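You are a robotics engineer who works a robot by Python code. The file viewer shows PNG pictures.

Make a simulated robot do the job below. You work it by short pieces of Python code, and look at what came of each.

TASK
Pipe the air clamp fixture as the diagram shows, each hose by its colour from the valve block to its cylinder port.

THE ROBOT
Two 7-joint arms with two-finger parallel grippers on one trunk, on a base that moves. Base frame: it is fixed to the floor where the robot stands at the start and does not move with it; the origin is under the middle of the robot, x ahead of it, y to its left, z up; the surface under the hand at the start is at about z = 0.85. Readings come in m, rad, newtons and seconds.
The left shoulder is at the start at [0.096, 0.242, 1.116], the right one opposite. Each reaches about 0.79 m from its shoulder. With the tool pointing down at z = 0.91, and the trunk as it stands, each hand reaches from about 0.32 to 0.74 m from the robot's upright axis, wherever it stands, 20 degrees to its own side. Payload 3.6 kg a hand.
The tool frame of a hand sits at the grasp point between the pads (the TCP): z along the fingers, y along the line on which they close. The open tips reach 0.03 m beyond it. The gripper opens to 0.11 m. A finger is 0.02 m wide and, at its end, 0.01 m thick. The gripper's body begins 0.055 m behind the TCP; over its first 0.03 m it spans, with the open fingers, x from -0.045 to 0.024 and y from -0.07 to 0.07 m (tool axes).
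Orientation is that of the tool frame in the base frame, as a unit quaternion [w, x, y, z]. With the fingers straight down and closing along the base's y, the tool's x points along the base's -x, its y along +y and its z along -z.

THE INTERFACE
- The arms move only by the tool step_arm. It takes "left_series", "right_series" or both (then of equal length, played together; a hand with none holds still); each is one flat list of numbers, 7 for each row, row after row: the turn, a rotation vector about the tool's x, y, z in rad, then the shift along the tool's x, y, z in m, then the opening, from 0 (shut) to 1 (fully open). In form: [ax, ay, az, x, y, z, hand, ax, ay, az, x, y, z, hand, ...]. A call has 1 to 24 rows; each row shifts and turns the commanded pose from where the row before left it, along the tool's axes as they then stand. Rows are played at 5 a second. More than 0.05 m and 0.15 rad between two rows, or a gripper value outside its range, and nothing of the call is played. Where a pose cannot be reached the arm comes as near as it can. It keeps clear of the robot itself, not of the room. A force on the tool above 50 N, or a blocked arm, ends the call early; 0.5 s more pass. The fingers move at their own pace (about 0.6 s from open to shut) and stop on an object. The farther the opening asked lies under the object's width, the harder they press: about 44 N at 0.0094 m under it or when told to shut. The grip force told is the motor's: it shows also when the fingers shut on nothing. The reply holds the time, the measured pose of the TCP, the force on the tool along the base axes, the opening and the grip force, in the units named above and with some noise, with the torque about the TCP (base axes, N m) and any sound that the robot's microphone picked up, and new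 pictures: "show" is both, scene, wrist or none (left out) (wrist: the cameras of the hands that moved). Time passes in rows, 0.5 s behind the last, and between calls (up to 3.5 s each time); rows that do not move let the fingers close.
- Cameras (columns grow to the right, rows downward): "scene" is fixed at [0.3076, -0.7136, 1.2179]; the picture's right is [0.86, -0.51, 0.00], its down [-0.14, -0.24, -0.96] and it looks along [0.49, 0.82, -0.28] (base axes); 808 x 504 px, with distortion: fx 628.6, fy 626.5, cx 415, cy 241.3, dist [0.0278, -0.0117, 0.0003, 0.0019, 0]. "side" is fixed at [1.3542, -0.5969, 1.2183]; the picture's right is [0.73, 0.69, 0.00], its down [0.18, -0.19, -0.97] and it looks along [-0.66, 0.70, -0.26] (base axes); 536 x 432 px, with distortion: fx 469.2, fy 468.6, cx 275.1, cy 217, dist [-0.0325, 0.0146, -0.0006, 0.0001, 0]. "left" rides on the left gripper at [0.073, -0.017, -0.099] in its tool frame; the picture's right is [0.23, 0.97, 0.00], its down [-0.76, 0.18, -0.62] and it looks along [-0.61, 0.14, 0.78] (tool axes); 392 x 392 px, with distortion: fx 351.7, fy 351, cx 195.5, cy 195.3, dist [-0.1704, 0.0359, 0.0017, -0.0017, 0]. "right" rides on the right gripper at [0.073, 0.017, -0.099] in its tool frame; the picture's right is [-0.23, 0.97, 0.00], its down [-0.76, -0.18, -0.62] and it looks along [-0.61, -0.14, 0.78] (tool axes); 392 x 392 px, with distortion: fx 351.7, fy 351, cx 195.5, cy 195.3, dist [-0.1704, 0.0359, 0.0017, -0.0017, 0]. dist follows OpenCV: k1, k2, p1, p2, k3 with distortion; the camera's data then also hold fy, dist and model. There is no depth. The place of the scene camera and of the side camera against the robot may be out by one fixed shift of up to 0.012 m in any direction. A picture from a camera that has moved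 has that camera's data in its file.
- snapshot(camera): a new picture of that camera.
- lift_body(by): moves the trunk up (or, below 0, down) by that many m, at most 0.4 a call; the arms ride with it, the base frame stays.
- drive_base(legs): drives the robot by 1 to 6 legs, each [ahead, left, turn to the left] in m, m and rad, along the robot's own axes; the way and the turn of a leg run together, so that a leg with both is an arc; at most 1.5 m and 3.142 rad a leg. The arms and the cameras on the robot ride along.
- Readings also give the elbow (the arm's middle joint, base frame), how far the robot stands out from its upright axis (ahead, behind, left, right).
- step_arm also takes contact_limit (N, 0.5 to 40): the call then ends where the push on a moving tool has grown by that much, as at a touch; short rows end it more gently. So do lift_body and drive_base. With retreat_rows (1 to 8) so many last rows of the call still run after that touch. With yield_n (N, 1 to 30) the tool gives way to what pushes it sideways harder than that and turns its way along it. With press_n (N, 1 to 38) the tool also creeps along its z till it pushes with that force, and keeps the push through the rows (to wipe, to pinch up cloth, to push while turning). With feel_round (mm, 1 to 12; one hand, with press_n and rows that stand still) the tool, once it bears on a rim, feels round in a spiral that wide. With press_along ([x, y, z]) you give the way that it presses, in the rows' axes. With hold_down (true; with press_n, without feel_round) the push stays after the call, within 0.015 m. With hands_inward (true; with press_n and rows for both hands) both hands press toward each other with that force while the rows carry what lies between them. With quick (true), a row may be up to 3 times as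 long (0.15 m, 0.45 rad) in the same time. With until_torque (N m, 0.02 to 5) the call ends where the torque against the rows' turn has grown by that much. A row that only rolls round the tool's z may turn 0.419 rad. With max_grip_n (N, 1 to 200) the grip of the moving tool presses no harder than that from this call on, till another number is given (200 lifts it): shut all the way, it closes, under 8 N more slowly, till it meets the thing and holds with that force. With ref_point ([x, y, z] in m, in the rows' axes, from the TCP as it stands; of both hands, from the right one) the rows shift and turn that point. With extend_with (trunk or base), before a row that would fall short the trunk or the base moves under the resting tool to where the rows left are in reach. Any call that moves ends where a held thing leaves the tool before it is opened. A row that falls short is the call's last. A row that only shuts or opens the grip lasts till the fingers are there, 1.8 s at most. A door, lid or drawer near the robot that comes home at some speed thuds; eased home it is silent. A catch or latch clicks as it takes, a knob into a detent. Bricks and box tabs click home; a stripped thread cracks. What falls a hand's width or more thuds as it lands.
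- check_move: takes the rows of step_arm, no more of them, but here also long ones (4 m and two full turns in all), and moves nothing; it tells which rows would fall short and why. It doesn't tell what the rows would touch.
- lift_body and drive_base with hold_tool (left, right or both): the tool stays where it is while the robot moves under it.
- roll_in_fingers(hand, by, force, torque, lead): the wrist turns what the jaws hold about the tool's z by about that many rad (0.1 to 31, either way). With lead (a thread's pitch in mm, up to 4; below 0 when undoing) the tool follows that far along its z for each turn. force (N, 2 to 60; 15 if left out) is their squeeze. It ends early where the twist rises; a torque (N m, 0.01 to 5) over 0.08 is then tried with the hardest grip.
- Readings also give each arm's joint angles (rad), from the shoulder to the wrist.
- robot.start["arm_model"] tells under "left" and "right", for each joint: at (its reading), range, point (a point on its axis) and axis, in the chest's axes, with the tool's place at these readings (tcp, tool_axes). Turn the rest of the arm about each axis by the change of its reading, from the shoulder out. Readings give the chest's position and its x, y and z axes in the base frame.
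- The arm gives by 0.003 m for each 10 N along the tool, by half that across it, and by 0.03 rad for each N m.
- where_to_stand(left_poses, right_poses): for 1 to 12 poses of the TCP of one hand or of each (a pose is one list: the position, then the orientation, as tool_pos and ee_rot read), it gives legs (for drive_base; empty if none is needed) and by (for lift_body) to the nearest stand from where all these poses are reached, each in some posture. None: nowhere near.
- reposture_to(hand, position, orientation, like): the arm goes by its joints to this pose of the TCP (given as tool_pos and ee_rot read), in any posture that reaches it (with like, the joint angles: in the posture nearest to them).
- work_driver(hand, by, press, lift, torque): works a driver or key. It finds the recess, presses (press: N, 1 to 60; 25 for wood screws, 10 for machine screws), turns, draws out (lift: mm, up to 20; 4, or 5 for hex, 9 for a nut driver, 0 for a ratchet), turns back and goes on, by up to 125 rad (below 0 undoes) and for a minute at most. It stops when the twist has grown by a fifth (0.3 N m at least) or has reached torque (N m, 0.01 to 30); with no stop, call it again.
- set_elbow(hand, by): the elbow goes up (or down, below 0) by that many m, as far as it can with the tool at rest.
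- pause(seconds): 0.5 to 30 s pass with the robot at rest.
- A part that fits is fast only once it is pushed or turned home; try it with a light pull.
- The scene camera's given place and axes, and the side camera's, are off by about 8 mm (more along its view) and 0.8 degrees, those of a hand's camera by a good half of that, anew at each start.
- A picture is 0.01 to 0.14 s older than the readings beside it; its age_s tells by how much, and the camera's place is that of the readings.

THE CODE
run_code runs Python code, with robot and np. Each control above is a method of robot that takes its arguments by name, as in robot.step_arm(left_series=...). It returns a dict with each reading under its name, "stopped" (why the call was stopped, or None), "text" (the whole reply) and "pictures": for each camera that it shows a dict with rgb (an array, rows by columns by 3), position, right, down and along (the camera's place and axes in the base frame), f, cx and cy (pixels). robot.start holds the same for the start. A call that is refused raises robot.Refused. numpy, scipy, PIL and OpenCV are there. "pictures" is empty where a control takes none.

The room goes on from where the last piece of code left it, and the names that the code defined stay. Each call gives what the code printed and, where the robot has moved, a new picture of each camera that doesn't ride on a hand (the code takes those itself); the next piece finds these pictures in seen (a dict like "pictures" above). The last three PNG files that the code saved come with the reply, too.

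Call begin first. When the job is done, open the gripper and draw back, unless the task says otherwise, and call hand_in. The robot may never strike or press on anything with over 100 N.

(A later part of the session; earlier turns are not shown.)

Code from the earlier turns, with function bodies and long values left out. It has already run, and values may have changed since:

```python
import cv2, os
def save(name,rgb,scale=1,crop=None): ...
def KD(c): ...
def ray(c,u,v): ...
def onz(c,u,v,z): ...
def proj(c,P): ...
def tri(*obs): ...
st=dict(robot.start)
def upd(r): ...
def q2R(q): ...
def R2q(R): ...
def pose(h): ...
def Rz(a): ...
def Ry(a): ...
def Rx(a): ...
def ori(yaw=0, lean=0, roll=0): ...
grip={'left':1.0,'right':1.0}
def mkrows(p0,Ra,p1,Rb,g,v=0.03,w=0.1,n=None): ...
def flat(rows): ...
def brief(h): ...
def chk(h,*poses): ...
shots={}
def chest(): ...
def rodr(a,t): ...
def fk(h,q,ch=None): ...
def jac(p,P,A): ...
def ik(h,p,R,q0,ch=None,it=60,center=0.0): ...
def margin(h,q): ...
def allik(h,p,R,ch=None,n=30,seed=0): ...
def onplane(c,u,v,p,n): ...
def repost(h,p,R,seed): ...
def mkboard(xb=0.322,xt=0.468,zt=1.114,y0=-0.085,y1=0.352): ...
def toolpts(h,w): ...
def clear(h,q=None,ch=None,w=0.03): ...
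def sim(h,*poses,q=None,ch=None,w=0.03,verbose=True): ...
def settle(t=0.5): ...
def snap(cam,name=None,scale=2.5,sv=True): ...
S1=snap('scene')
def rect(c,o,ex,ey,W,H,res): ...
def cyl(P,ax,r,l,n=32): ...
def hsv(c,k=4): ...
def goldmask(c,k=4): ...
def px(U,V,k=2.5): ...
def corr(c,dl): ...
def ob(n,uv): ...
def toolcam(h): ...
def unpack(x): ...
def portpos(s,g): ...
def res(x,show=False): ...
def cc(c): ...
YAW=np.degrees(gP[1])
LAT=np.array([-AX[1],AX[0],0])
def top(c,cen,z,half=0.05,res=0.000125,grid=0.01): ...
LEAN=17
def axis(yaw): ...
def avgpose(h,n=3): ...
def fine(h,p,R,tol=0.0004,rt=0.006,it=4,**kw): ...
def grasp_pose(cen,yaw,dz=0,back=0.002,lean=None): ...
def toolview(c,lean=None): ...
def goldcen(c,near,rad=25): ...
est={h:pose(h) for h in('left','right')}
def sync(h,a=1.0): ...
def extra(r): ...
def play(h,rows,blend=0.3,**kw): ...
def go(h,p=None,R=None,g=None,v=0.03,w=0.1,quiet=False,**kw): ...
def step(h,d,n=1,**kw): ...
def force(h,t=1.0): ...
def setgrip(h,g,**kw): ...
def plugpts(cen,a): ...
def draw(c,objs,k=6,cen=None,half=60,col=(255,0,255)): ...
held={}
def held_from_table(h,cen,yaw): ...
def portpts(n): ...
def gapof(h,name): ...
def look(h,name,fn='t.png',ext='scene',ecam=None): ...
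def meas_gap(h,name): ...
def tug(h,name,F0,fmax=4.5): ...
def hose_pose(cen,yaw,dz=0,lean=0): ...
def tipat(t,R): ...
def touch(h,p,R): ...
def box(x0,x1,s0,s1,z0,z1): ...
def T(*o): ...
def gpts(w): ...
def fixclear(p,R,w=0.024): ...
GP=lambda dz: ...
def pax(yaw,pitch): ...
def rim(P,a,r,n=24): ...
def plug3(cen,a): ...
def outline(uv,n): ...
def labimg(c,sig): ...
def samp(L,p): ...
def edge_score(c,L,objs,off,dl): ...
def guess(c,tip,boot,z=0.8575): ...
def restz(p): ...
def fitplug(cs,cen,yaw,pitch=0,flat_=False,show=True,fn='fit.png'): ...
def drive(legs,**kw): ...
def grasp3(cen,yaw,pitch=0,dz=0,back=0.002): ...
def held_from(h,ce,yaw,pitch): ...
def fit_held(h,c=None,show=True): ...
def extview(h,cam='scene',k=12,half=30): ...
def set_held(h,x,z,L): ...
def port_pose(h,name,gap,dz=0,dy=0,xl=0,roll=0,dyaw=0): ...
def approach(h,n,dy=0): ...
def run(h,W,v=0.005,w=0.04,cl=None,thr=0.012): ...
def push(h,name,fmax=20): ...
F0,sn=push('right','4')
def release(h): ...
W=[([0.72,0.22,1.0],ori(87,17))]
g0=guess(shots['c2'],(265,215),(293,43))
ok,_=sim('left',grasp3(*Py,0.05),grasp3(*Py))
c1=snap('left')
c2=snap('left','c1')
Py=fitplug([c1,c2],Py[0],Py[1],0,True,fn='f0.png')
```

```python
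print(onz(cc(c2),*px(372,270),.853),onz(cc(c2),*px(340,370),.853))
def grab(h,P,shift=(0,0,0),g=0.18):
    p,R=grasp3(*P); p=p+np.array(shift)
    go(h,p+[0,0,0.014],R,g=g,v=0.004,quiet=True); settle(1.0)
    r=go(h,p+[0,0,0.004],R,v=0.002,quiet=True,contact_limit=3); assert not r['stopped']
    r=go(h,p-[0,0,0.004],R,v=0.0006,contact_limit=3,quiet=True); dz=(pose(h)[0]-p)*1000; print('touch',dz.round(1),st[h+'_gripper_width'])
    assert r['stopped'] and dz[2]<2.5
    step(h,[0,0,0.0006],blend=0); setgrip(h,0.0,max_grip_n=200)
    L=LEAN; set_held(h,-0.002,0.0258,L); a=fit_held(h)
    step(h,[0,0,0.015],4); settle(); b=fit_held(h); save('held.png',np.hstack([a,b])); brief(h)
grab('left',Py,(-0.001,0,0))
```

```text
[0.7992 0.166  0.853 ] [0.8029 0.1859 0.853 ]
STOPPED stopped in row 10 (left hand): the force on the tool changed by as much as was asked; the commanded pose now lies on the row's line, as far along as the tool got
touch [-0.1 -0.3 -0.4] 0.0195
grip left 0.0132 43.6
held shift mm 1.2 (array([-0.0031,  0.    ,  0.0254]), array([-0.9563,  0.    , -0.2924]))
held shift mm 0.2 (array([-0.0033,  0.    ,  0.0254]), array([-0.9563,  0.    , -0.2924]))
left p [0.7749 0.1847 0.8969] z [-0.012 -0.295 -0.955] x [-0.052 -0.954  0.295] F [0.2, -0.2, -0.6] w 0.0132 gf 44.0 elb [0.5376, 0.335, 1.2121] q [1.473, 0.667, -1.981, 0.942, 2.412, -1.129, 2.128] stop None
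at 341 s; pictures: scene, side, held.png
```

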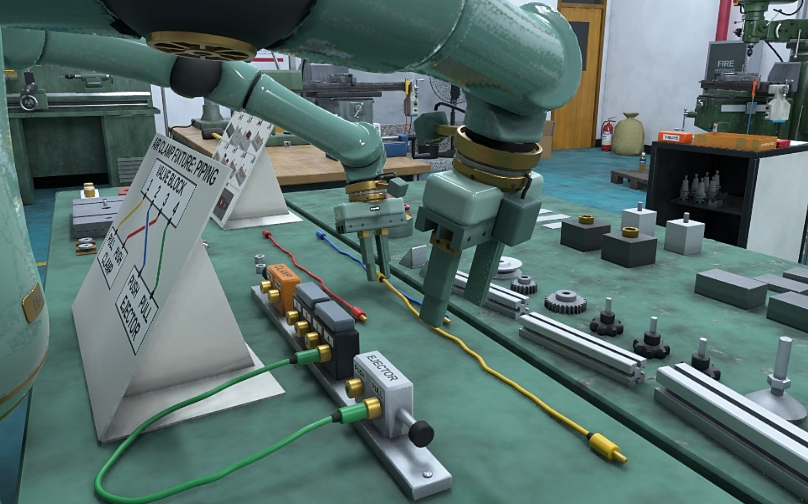

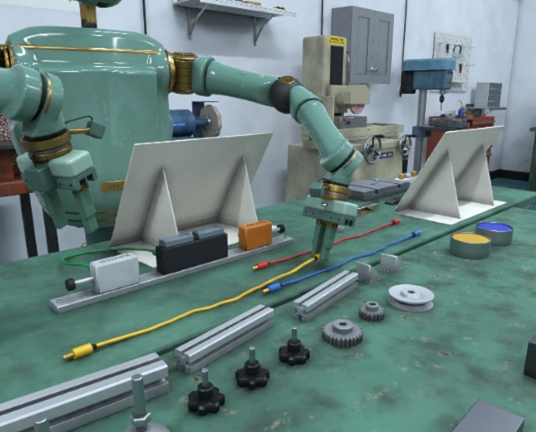

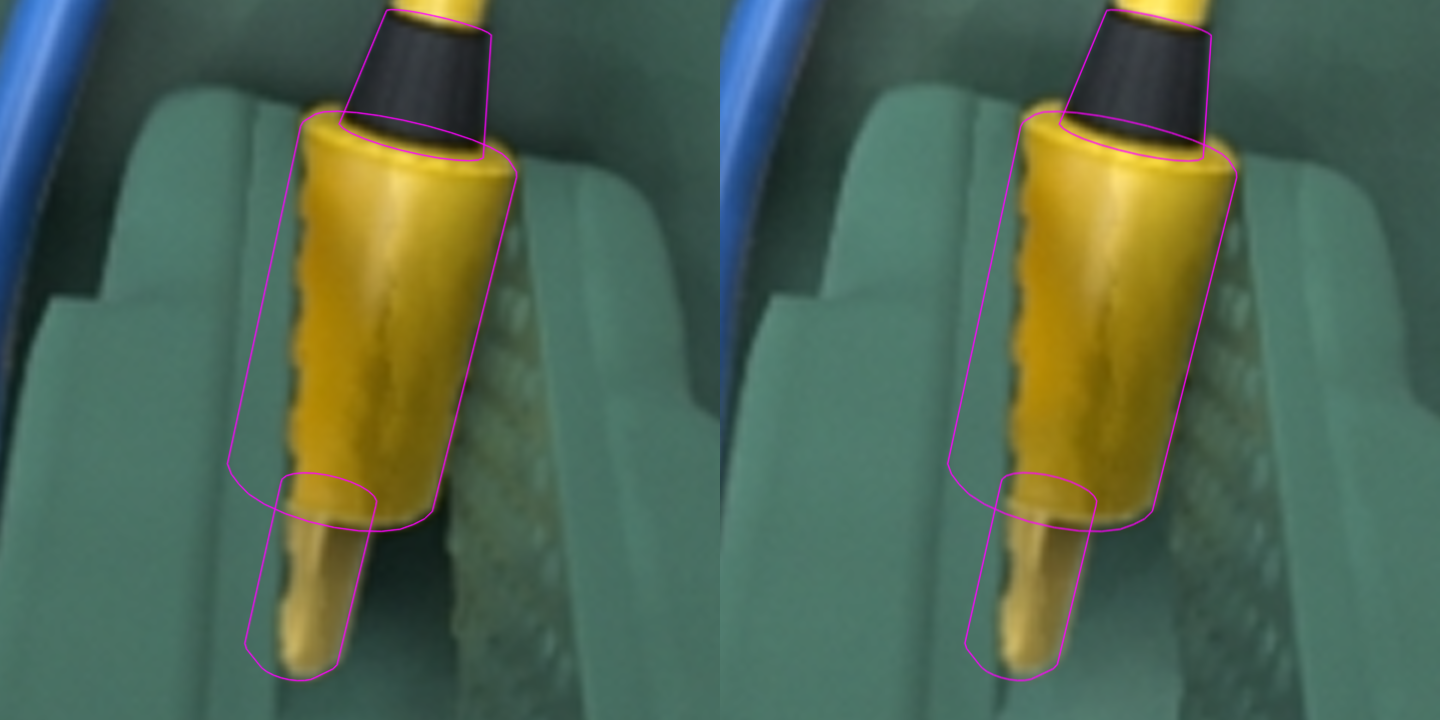

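```python
W=[([0.76,0.24,0.94],ori(87,17)),([0.70,0.29,0.98],ori(80,17))]; ok,_=sim('left',*W); assert ok
run('left',W,v=0.01)
drive([[0.0,0,0.36]],hold_tool='both'); brief('left');brief('right')
S=cc(snap('scene')); 
W=[([0.71,-0.24,0.99],ori(-93,17))]; ok,_=sim('right',*W); assert ok
go('right',*W[0],g=0.6,v=0.02); settle(); snap('right','c1')
```

```text
sim [0.76 0.24 0.94] err 0.0000 margin 0.46 clear [0.213 0.07  0.066] q [ 1.58  0.86 -2.    1.12  2.4  -1.19  2.15] elb [0.517 0.386 1.244]
  sim [0.7  0.29 0.98] err 0.0000 margin 0.48 clear [0.153 0.089 0.094] q [ 1.73  1.13 -2.04  1.45  2.33 -1.29  2.15] elb [0.464 0.453 1.27 ]
[0.7602 0.2386 0.941 ] [-0.2, 0.3, -0.1] clear [0.214 0.084 0.084] margin 0.48
[0.6989 0.2919 0.9786] [0.0, 0.6, -0.8] clear [0.153 0.101 0.127] margin 0.53
drive None [0.1449, 0.0021, 0.139] [0.176, 0.0028, 1.2731]
left p [0.6974 0.2944 0.9803] z [-0.053 -0.287 -0.956] x [-0.163 -0.942  0.292] F [-0.3, -0.6, -0.3] w 0.0132 gf 43.5 elb [0.4356, 0.397, 1.2464] q [1.599, 0.459, -1.918, 0.901, 2.508, -1.468, 2.002] stop None
right p [ 0.6191 -0.2789  1.0298] z [-0.091  0.243 -0.966] x [-0.331  0.907  0.26 ] F [-0.3, -0.5, -1.3] w 0.0553 gf 0.1 elb [0.405, -0.4897, 1.2646] q [1.642, 1.201, -1.74, 1.792, -1.822, 1.559, -1.702] stop None
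  sim [ 0.71 -0.24  0.99] err 0.0000 margin 0.78 clear [0.188 0.255 0.267] q [ 1.51  0.94 -1.68  1.42 -1.76  1.37 -1.35] elb [ 0.464 -0.438  1.239]
right p [ 0.7058 -0.2382  0.9904] z [ 0.014  0.289 -0.957] x [0.049 0.956 0.29 ] F [-0.4, -0.4, 0.5] w 0.0665 gf 0.1 elb [0.4614, -0.4401, 1.2394] q [1.504, 0.942, -1.665, 1.442, -1.778, 1.382, -1.34] stop None
at 351 s; pictures: scene, side, c1.png
```

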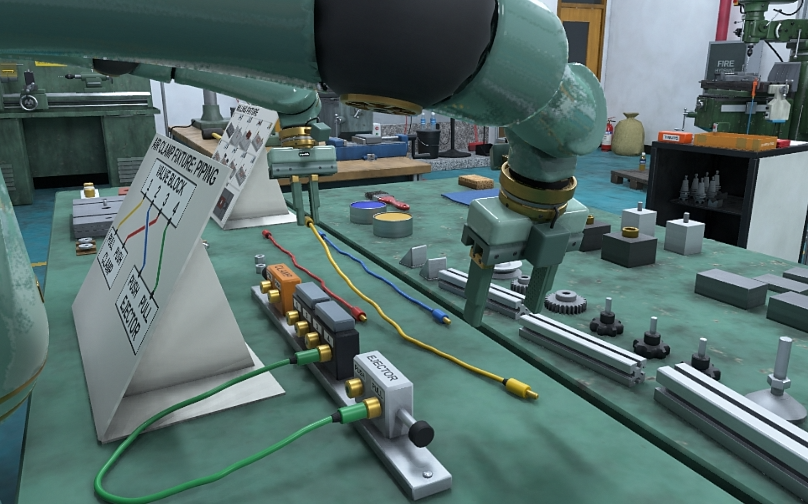

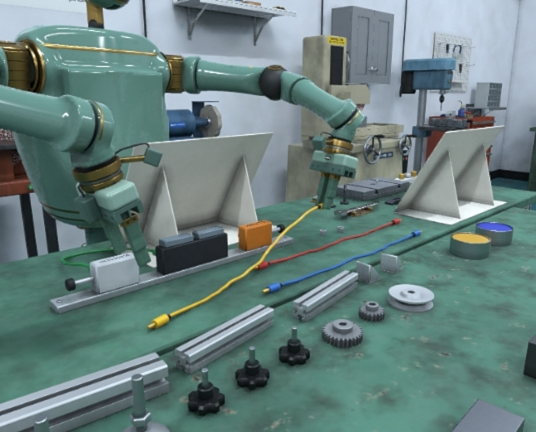

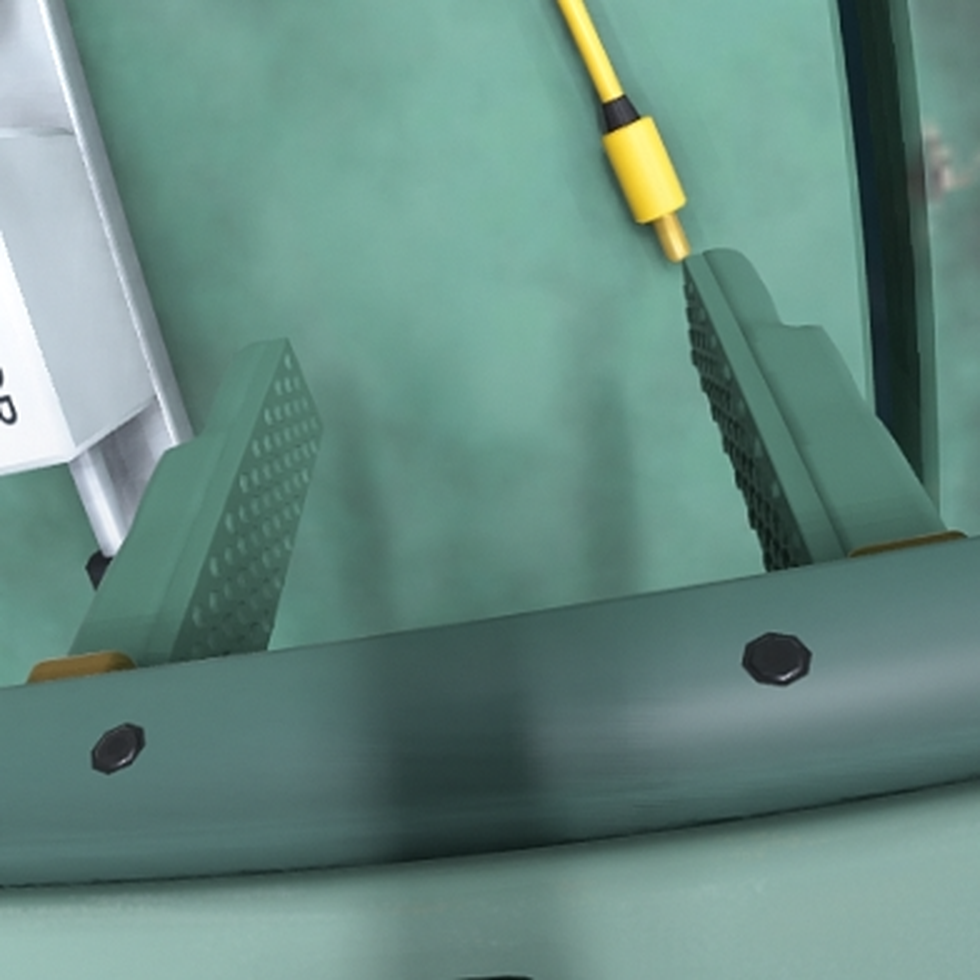

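```python
cA=shots['c1']; g0=guess(cA,(680,260),(612,98)); Pr=fitplug([cA,snap('scene'),snap('side')],*g0,0,False,fn='f1.png')
ok,_=sim('right',grasp3(*Pr,0.05),grasp3(*Pr)); assert ok
go('right',*grasp3(*Pr,0.05),g=0.22,v=0.015); settle(); c1=snap('right')
go('right',*grasp3(*Pr,0.025),v=0.006); settle(); c2=snap('right')
Pr=fitplug([c1,c2,cA],*Pr,True,fn='f0.png')
```

```text
plug [ 0.7477 -0.2153  0.8575] yaw -79.6 pitch 0.2 off [ 0.6 -1.5 -0.6  2.1  0.   0.1] score 5532
  sim [ 0.7489 -0.2219  0.9318] err 0.0000 margin 0.88 clear [0.234 0.235 0.228] q [ 1.41  0.68 -1.68  1.   -1.68  1.4  -1.79] elb [ 0.502 -0.372  1.206]
  sim [ 0.7489 -0.2219  0.8818] err 0.0000 margin 0.81 clear [0.265 0.216 0.209] q [ 1.31  0.6  -1.66  0.84 -1.65  1.33 -1.86] elb [ 0.503 -0.351  1.177]
right p [ 0.7474 -0.2235  0.9336] z [-0.055  0.28  -0.958] x [-0.171  0.943  0.286] F [0.1, 0.6, 0.9] w 0.0244 gf 0.0 elb [0.5015, -0.3735, 1.206] q [1.412, 0.693, -1.681, 1.012, -1.689, 1.401, -1.784] stop None
right p [ 0.7492 -0.2205  0.9062] z [-0.051  0.279 -0.959] x [-0.172  0.943  0.284] F [0.6, 0.2, 0.5] w 0.0244 gf 0.1 elb [0.5033, -0.3626, 1.192] q [1.36, 0.653, -1.672, 0.944, -1.679, 1.36, -1.806] stop None
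plug [ 0.748  -0.214   0.8575] yaw -79.5 pitch 0.2 off [ 1.2 -0.7 -0.2 -2.1  0.6  0.4] score 6751
at 355 s; pictures: scene, side, f1.png, f0.png
```

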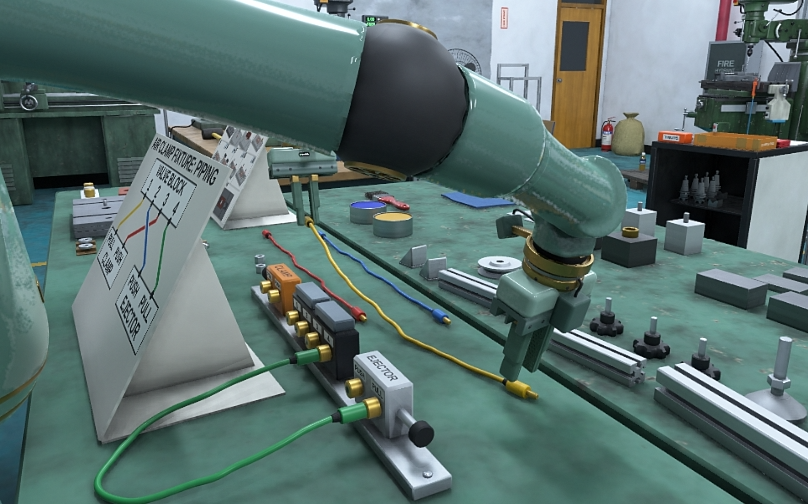

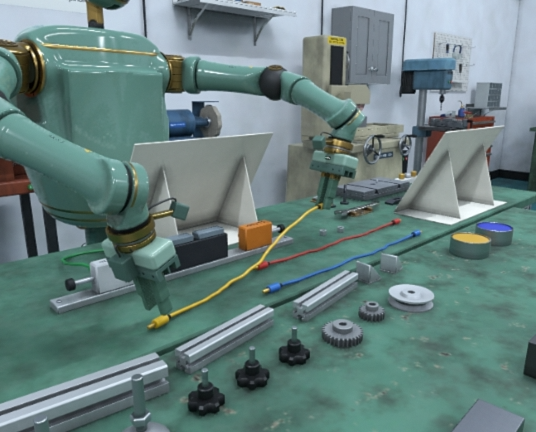

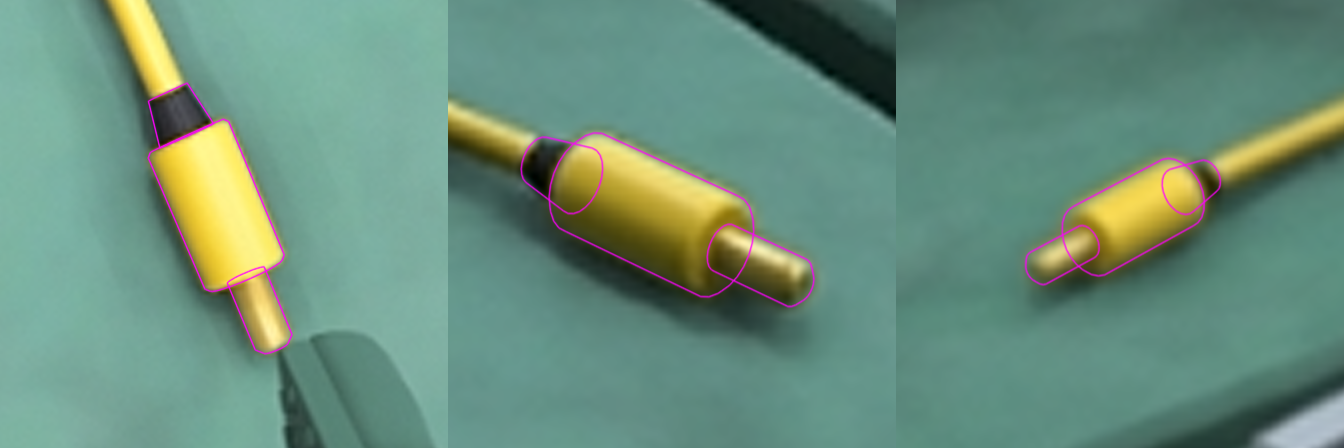

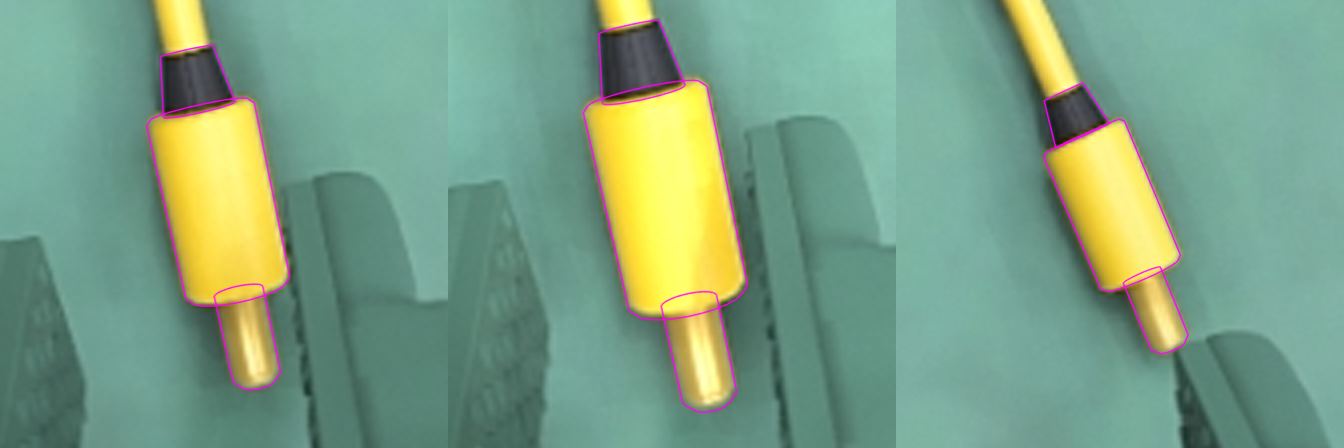

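```python
grab('right',Pr,g=0.22)
def plug_at(h,cen,yaw,xl=0,roll=0):
    ct,at=held[h]; L=np.degrees(np.arctan2(-at[2],-at[0])); R=ori(yaw,L+xl,0); R=Rz(yaw)@Rx(roll)@ori(0,L+xl); return np.array(cen,float)-R@ct,R
def boot(h,w): ct,at=held[h]; return w[0]+w[1]@(ct-0.021*at)
def go2(wl,wr,v=0.008,w=0.05,**kw):
    n=max(len(mkrows(*est[h],*x,0,v,w)) for h,x in(('left',wl),('right',wr)))
    rows={h:mkrows(*est[h],*x,grip[h],n=n) for h,x in(('left',wl),('right',wr))}
    for i in range(0,n,24):
        r=upd(robot.step_arm(left_series=flat(rows['left'][i:i+24]),right_series=flat(rows['right'][i:i+24]),**kw))
        bad=r['stopped'] or ('out of reach' in r['text'])
        if bad: print('STOP',r['stopped'],[l for l in r['text'].split('\n') if 'reach' in l]); sync('left');sync('right'); return False
    est['left']=wl;est['right']=wr; sync('left',.3);sync('right',.3)
    for h in('left','right'): print(h,pose(h)[0],st[h+'_contact_force'],st[h+'_gripper_width'],'clear',clear(h),'margin',round(margin(h,np.array(st[h+'_joint angles'])),2))
    return True
WL=[plug_at('left',[0.68,0.31,1.03],70,-5),plug_at('left',[0.62,0.32,1.06],40,-7),plug_at('left',[0.575,0.31,1.04],5,0),plug_at('left',[0.57,0.29,0.985],YAW,3)]
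WR=[plug_at('right',[0.70,-0.15,1.03],-75,-5),plug_at('right',[0.62,-0.12,1.06],-50,-7),plug_at('right',[0.575,-0.06,1.04],-25,0),plug_at('right',[0.575,0.035,0.985],-10,5)]
print([np.linalg.norm(boot('left',a)-boot('right',b)).round(3) for a,b in zip(WL,WR)])
sim('left',*WL); sim('right',*WR,*approach('right','1')[1:],port_pose('right','1',0))
```

```text
STOPPED stopped in row 10 (right hand): the force on the tool changed by as much as was asked; the commanded pose now lies on the row's line, as far along as the tool got
touch [-0.6  0.1  0.6] 0.0244
grip right 0.0131 43.9
held shift mm -1.6 (array([-0.0005,  0.    ,  0.0263]), array([-0.9563,  0.    , -0.2924]))
held shift mm -0.0 (array([-0.0005,  0.    ,  0.0263]), array([-0.9563,  0.    , -0.2924]))
right p [ 0.7498 -0.2206  0.8978] z [-0.053  0.283 -0.958] x [-0.174  0.942  0.288] F [-0.1, 0.9, -0.7] w 0.0131 gf 43.8 elb [0.5011, -0.3572, 1.1856] q [1.34, 0.63, -1.667, 0.899, -1.669, 1.353, -1.834] stop None
[np.float64(0.421), np.float64(0.411), np.float64(0.359), np.float64(0.253)]
  sim [0.6807 0.3119 1.0555] err 0.0000 margin 0.35 clear [0.13  0.082 0.114] q [ 1.78  0.55 -1.94  1.09  2.51 -1.62  2.02] elb [0.42  0.422 1.296]
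  sim [0.6209 0.3207 1.0856] err 0.0001 margin 0.36 clear [0.093 0.127 0.164] q [ 1.86  0.71 -1.9   1.42  2.47 -1.77  1.75] elb [0.386 0.46  1.315]
  sim [0.5792 0.3104 1.0653] err 0.0000 margin 0.34 clear [0.083 0.115 0.182] q [ 1.79  0.71 -1.86  1.5   2.52 -1.96  1.35] elb [0.389 0.459 1.298]
  sim [0.5755 0.2897 1.01  ] err 0.0000 margin 0.37 clear [0.046 0.072 0.142] q [ 1.66  0.62 -1.85  1.45  2.44 -1.93  1.23] elb [0.408 0.44  1.266]
  sim [ 0.7013 -0.1548  1.0558] err 0.0000 margin 0.84 clear [0.171 0.224 0.224] q [ 1.69  0.74 -1.72  1.46 -1.82  1.59 -1.49] elb [ 0.501 -0.389  1.276]
  sim [ 0.6226 -0.1231  1.086 ] err 0.0000 margin 0.74 clear [0.117 0.187 0.256] q [ 1.79  0.77 -1.75  1.78 -1.84  1.67 -1.67] elb [ 0.495 -0.395  1.3  ]
  sim [ 0.5816 -0.0631  1.0653] err 0.0000 margin 0.74 clear [0.08  0.147 0.239] q [ 1.73  0.61 -1.75  1.75 -1.74  1.67 -1.99] elb [ 0.519 -0.35   1.287]
  sim [0.5843 0.0334 1.0095] err 0.0000 margin 0.64 clear [0.059 0.108 0.161] q [ 1.61  0.24 -1.79  1.36 -1.69  1.69 -2.3 ] elb [ 0.541 -0.237  1.252]
  sim [0.5541 0.0399 0.9695] err 0.0000 margin 0.58 clear [0.038 0.077 0.134] q [ 1.52  0.18 -1.82  1.31 -1.66  1.69 -2.42] elb [ 0.538 -0.221  1.223]
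  sim [0.5453 0.0405 0.9349] err 0.0000 margin 0.58 clear [0.028 0.056 0.122] q [ 1.46  0.18 -1.84  1.32 -1.71  1.61 -2.37] elb [ 0.534 -0.22   1.204]
  sim [0.5434 0.0406 0.9164] err 0.0000 margin 0.59 clear [0.024 0.041 0.124] q [ 1.46  0.19 -1.87  1.43 -1.84  1.48 -2.18] elb [ 0.534 -0.225  1.203]
  sim [0.5614 0.0395 0.9164] err 0.0000 margin 0.58 clear [0.041 0.05  0.123] q [ 1.46  0.18 -1.87  1.36 -1.82  1.5  -2.25] elb [ 0.534 -0.22   1.204]
at 365 s; pictures: scene, side, held.png
```

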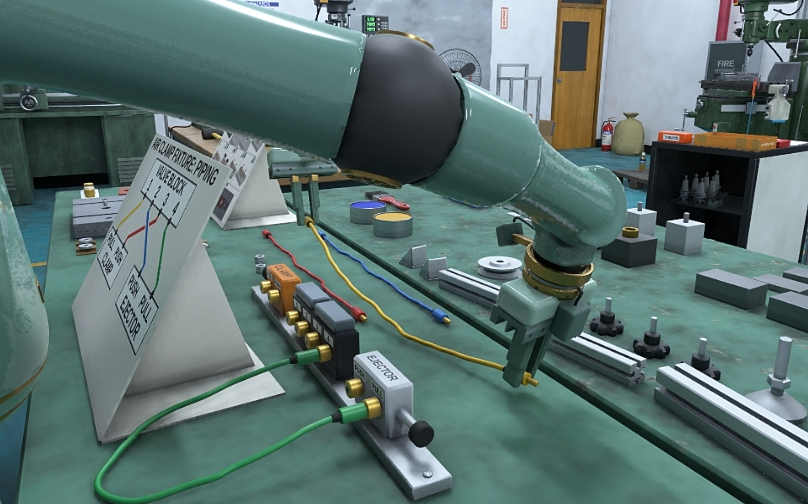

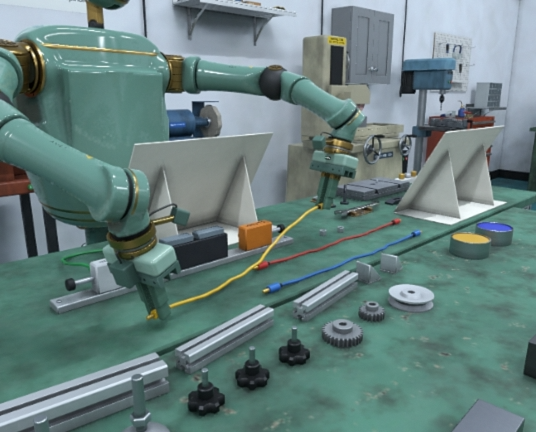

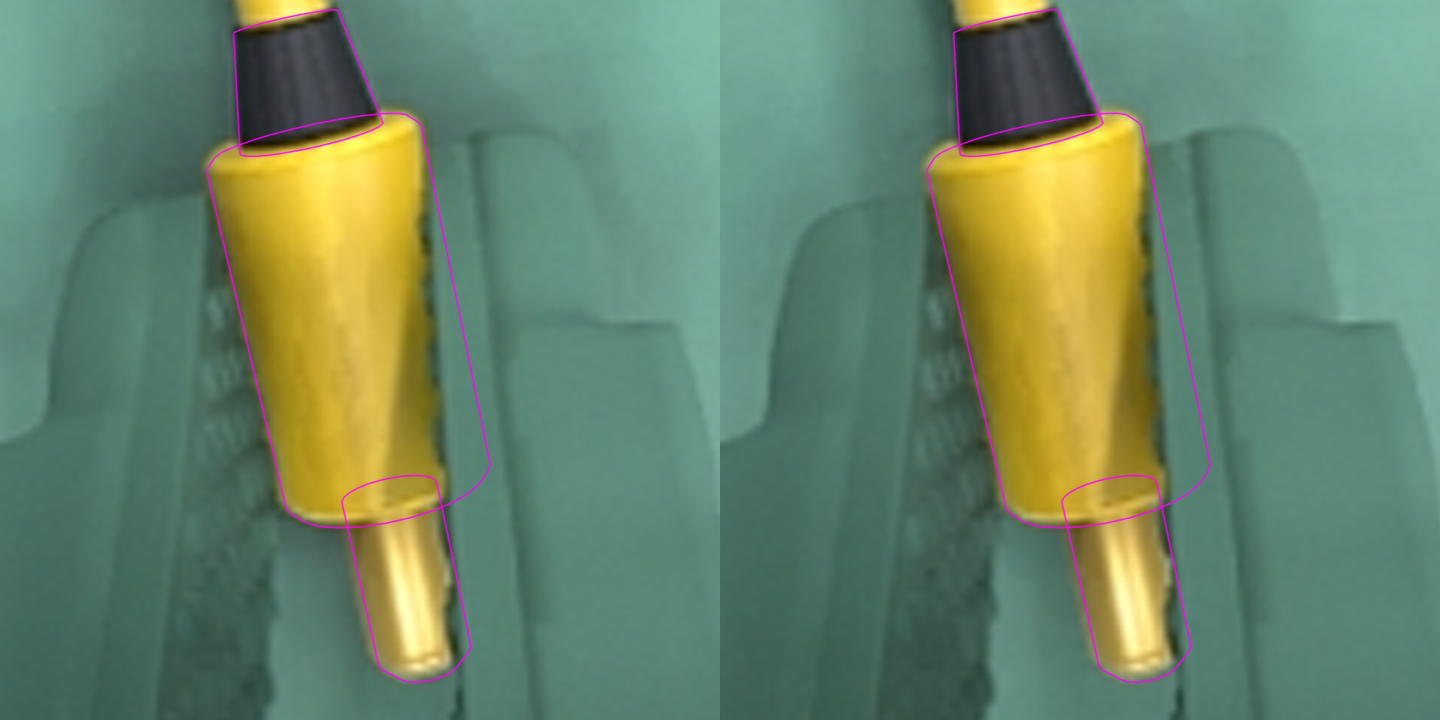

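```python
for i in range(2):
    ok=go2(WL[i],WR[i]); assert ok
settle(); snap('right','c1'); snap('left','c2')
```

```text
left [0.681  0.3118 1.0546] [0.1, 0.7, -0.5] 0.0132 clear [0.129 0.123 0.156] margin 0.37
right [ 0.7014 -0.1548  1.0568] [0.8, -0.1, -0.1] 0.0131 clear [0.172 0.226 0.253] margin 0.85
left [0.62   0.3208 1.0865] [-0.2, -0.2, -0.6] 0.0132 clear [0.092 0.141 0.199] margin 0.4
right [ 0.6212 -0.1225  1.0855] [-0.5, -0.3, 0.3] 0.0131 clear [0.116 0.186 0.263] margin 0.74
at 373 s; pictures: scene, side, c1.png, c2.png
```

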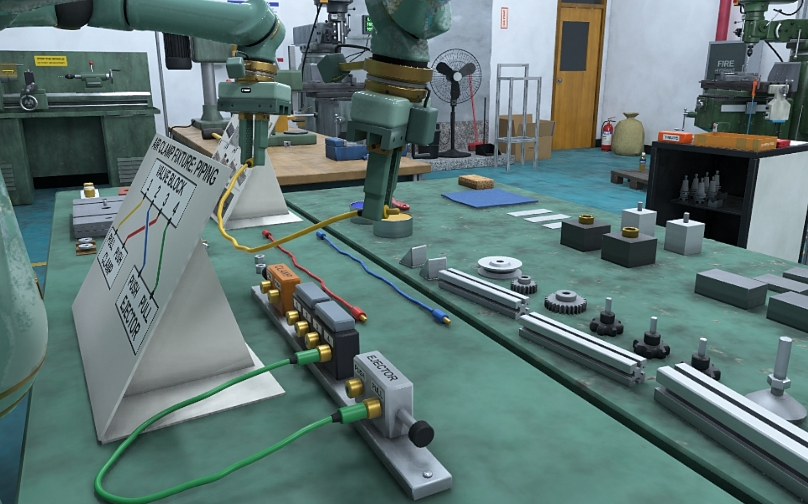

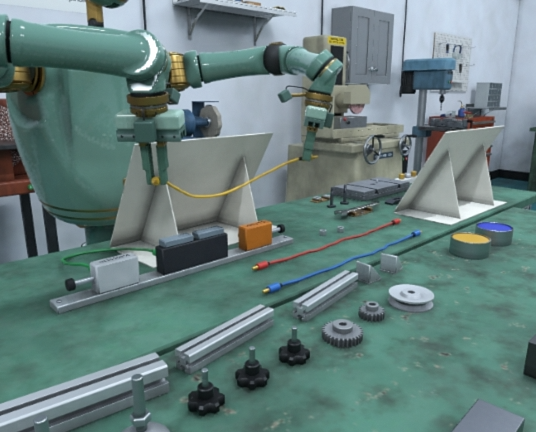

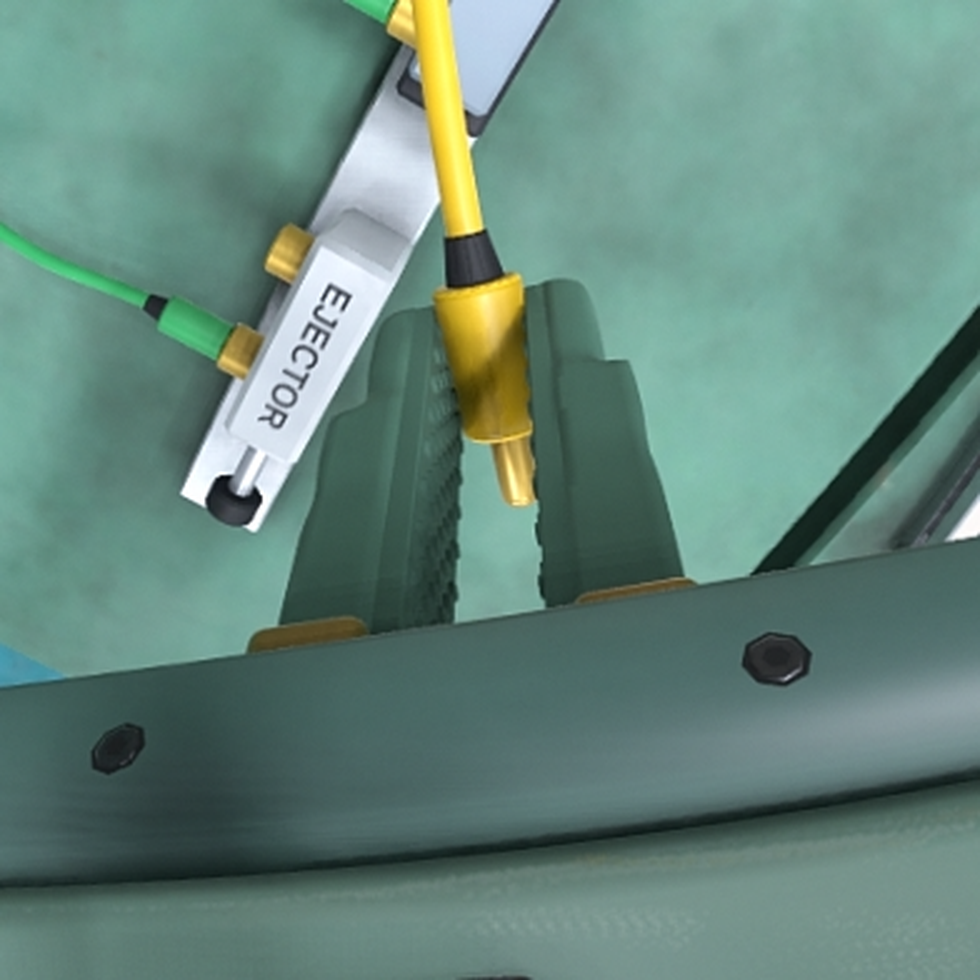

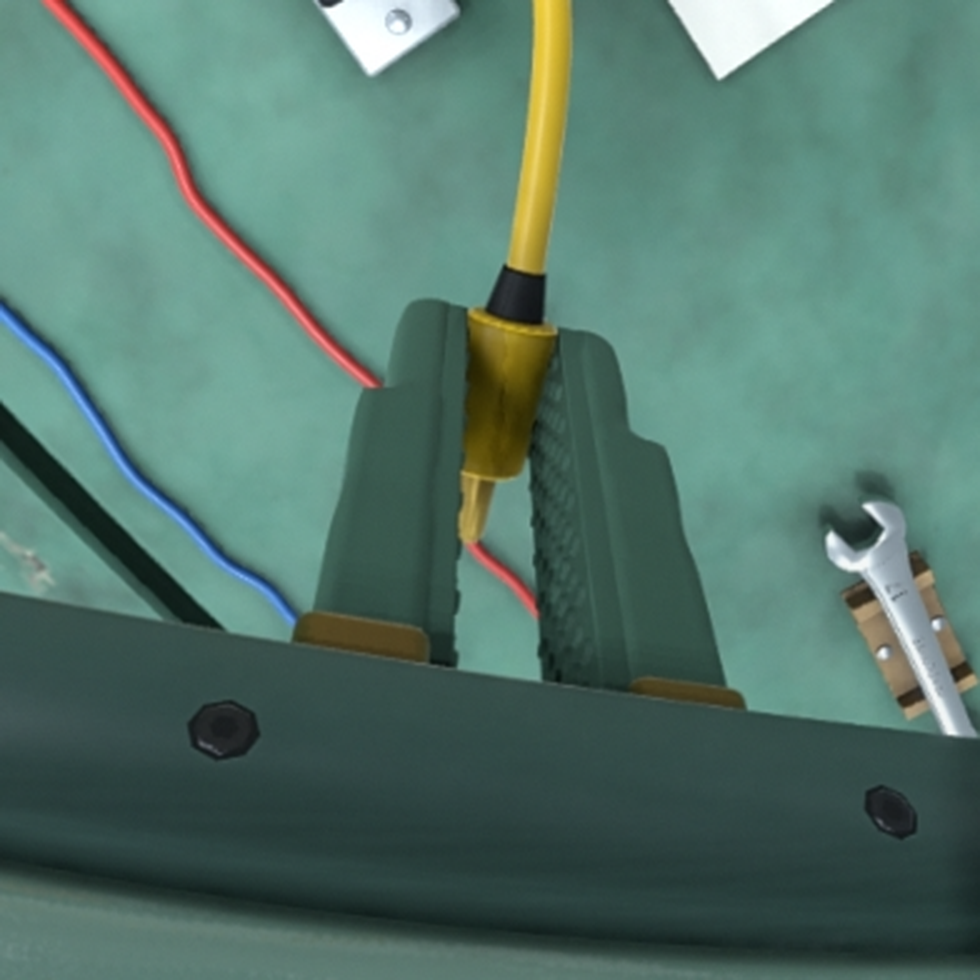

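```python
WL=[plug_at('left',[0.61,0.29,1.05],25,-3),plug_at('left',[0.595,0.28,1.0],10,0)]
WR=[plug_at('right',[0.605,-0.02,1.05],-28,-3),plug_at('right',[0.59,0.035,1.0],-15,3)]
a,_=sim('left',*WL); b,_=sim('right',*WR); assert a and b
ok=go2(WL[0],WR[0],v=0.005); assert ok
settle(); save('s0.png',snap('scene')['rgb'],2.5,(120,130,440,420))
ok=go2(WL[1],WR[1],v=0.004); assert ok
settle(); snap('right','c1'); snap('left','c2')
```

```text
sim [0.6126 0.2912 1.0754] err 0.0000 margin 0.34 clear [0.093 0.129 0.179] q [ 1.8   0.64 -1.87  1.4   2.52 -1.84  1.58] elb [0.402 0.444 1.307]
  sim [0.5992 0.2807 1.0253] err 0.0000 margin 0.37 clear [0.068 0.088 0.146] q [ 1.68  0.6  -1.85  1.38  2.45 -1.85  1.37] elb [0.412 0.434 1.276]
  sim [ 0.6102 -0.0228  1.0756] err 0.0000 margin 0.76 clear [0.091 0.16  0.221] q [ 1.73  0.46 -1.74  1.58 -1.76  1.69 -1.96] elb [ 0.532 -0.306  1.295]
  sim [0.5983 0.0328 1.0248] err 0.0000 margin 0.65 clear [0.074 0.12  0.169] q [ 1.62  0.25 -1.77  1.35 -1.71  1.69 -2.22] elb [ 0.54  -0.241  1.261]
left [0.6129 0.291  1.0748] [-0.3, -0.9, -0.6] 0.0132 clear [0.097 0.129 0.178] margin 0.34
right [ 0.612  -0.0241  1.0737] [0.2, -1.0, 0.2] 0.0131 clear [0.091 0.159 0.221] margin 0.83
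left [0.5993 0.2787 1.0258] [0.1, -0.7, 0.5] 0.0132 clear [0.067 0.088 0.146] margin 0.42
right [0.5976 0.0341 1.0257] [-0.4, 0.0, -0.5] 0.0131 clear [0.073 0.121 0.17 ] margin 0.66
at 383 s; pictures: scene, side, s0.png, c1.png, c2.png
```

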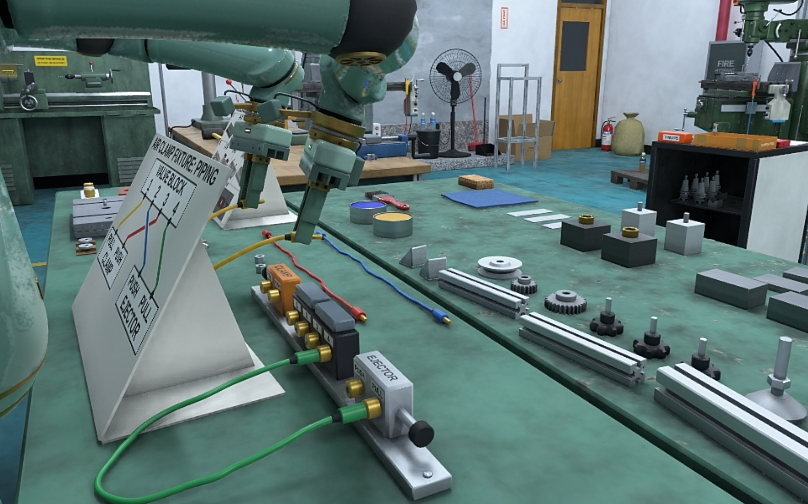

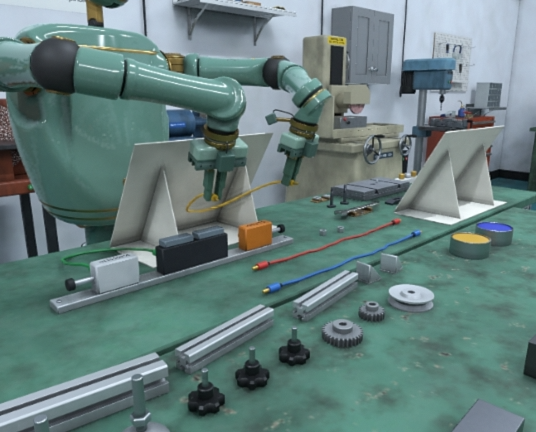

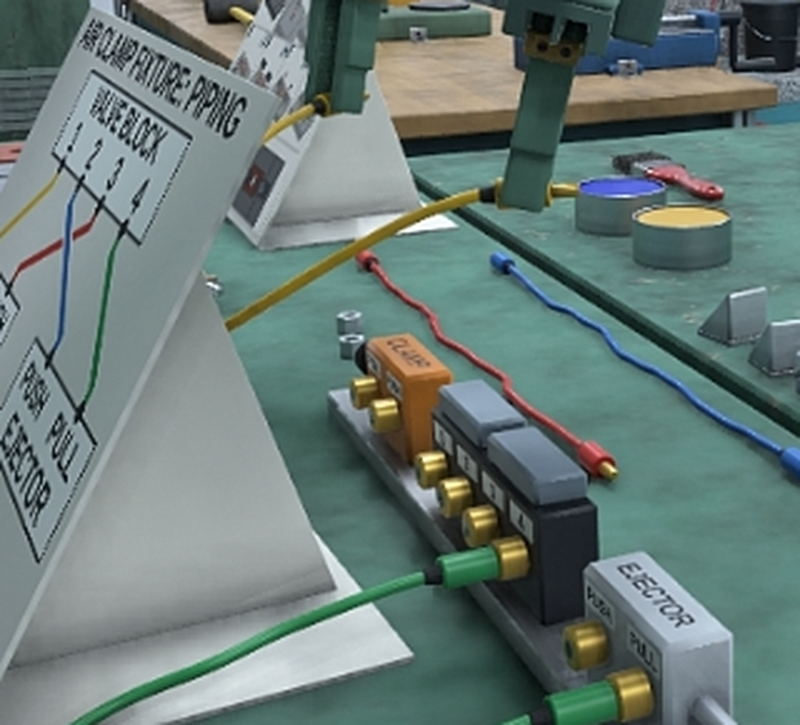

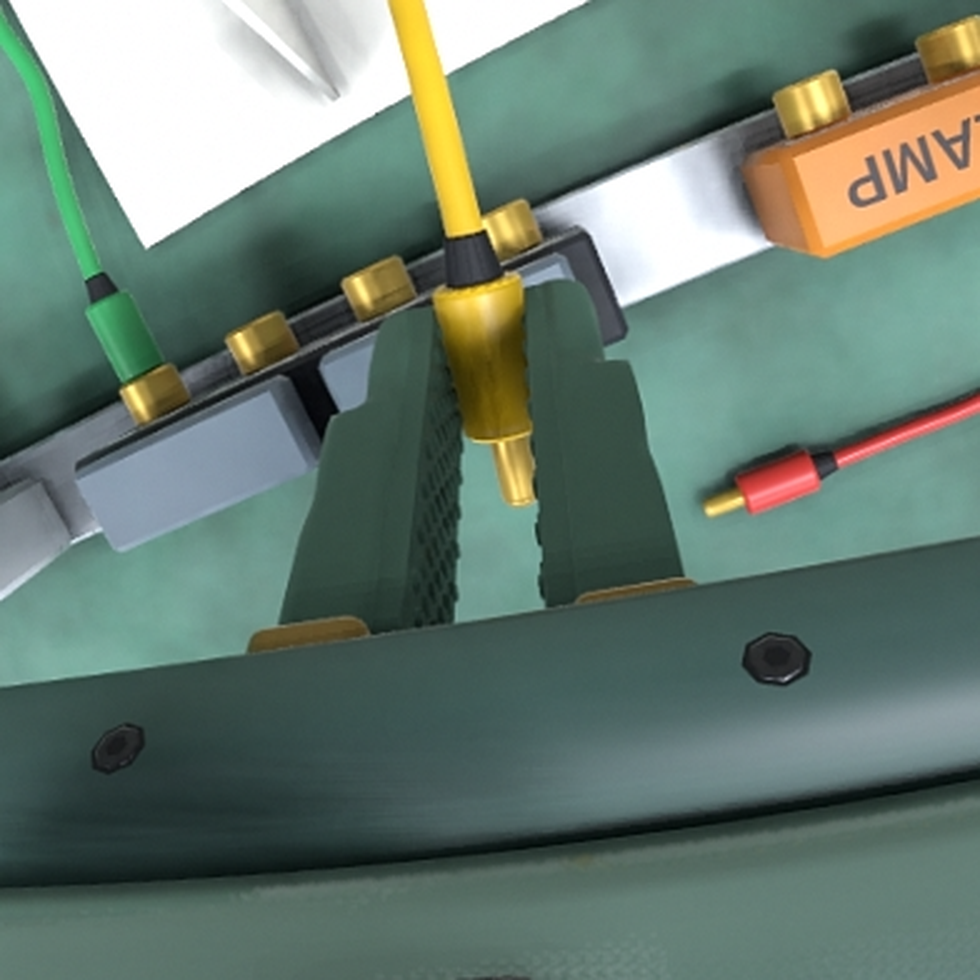

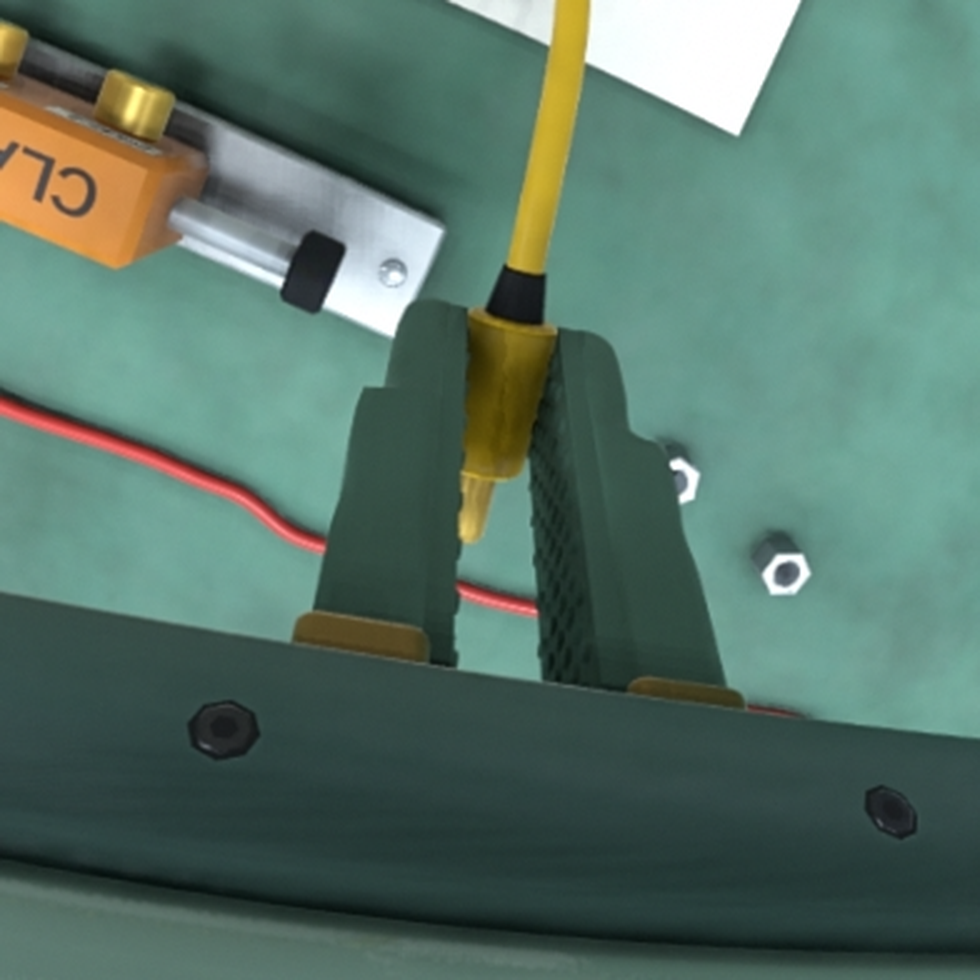

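```python
A=approach('right','1'); wl=plug_at('left',[0.595,0.265,0.965],10,3)
a,_=sim('left',wl); b,_=sim('right',*A); print(fixclear(*wl,.014),[fixclear(*w,.014)[0] for w in A]); assert a and b
ok=go2(wl,A[0],v=0.004); assert ok
run('right',A[1:],cl=4); settle(); look('right','1')
def boardchk():
    s=snap('scene')['rgb']; out=[]
    for (x0,y0,x1,y1) in((92,425,122,450),(130,160,200,230),(268,380,292,400)):
        t=cv2.cvtColor(np.ascontiguousarray(S1['rgb'][y0:y1,x0:x1]),cv2.COLOR_RGB2GRAY); g=cv2.cvtColor(np.ascontiguousarray(s[y0-25:y1+25,x0-25:x1+25]),cv2.COLOR_RGB2GRAY)
        m=cv2.matchTemplate(g,t,cv2.TM_CCOEFF_NORMED); j=np.unravel_index(m.argmax(),m.shape); out.append((int(j[1]-25),int(j[0]-25),round(float(m.max()),2)))
    print('board shift px',out)
boardchk()
```

```text
sim [0.6005 0.266  0.99  ] err 0.0000 margin 0.42 clear [0.065 0.063 0.114] q [ 1.6   0.52 -1.85  1.29  2.44 -1.84  1.34] elb [0.424 0.415 1.253]
  sim [0.5848 0.0381 0.9901] err 0.0000 margin 0.51 clear [0.063 0.097 0.141] q [ 1.56  0.17 -1.82  1.23 -1.68  1.74 -2.5 ] elb [ 0.538 -0.215  1.241]
  sim [0.5541 0.0399 0.9695] err 0.0000 margin 0.54 clear [0.038 0.076 0.134] q [ 1.51  0.18 -1.82  1.3  -1.67  1.7  -2.43] elb [ 0.536 -0.22   1.224]
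  sim [0.5453 0.0405 0.9349] err 0.0000 margin 0.58 clear [0.028 0.056 0.122] q [ 1.45  0.18 -1.84  1.31 -1.72  1.61 -2.37] elb [ 0.533 -0.219  1.205]
  sim [0.5434 0.0406 0.9164] err 0.0000 margin 0.59 clear [0.024 0.04  0.124] q [ 1.44  0.19 -1.87  1.43 -1.85  1.49 -2.19] elb [ 0.532 -0.224  1.203]
(0.0554, 6, array([-0.01 , -0.017,  0.03 ])) [0.0258, 0.0328, 0.0234, 0.0217]
left [0.6004 0.268  0.9893] [-0.4, 0.5, -0.7] 0.0132 clear [0.067 0.063 0.115] margin 0.42
right [0.5838 0.0399 0.9897] [-0.4, -0.4, -0.3] 0.0131 clear [0.063 0.097 0.141] margin 0.51
[0.555  0.0403 0.9695] [0.2, -0.3, -0.5] clear [0.039 0.077 0.135] margin 0.57
[0.5454 0.0389 0.9346] [0.7, -0.5, 0.0] clear [0.027 0.056 0.122] margin 0.58
[0.5428 0.0406 0.9179] [0.5, 0.9, -0.9] clear [0.024 0.04  0.126] margin 0.6
est gap,lat,z mm [18.2  0.   0.5]
board shift px [(0, 0, 0.9), (0, 0, 0.99), (1, 1, 0.94)]
at 391 s; pictures: scene, side, t.png
```

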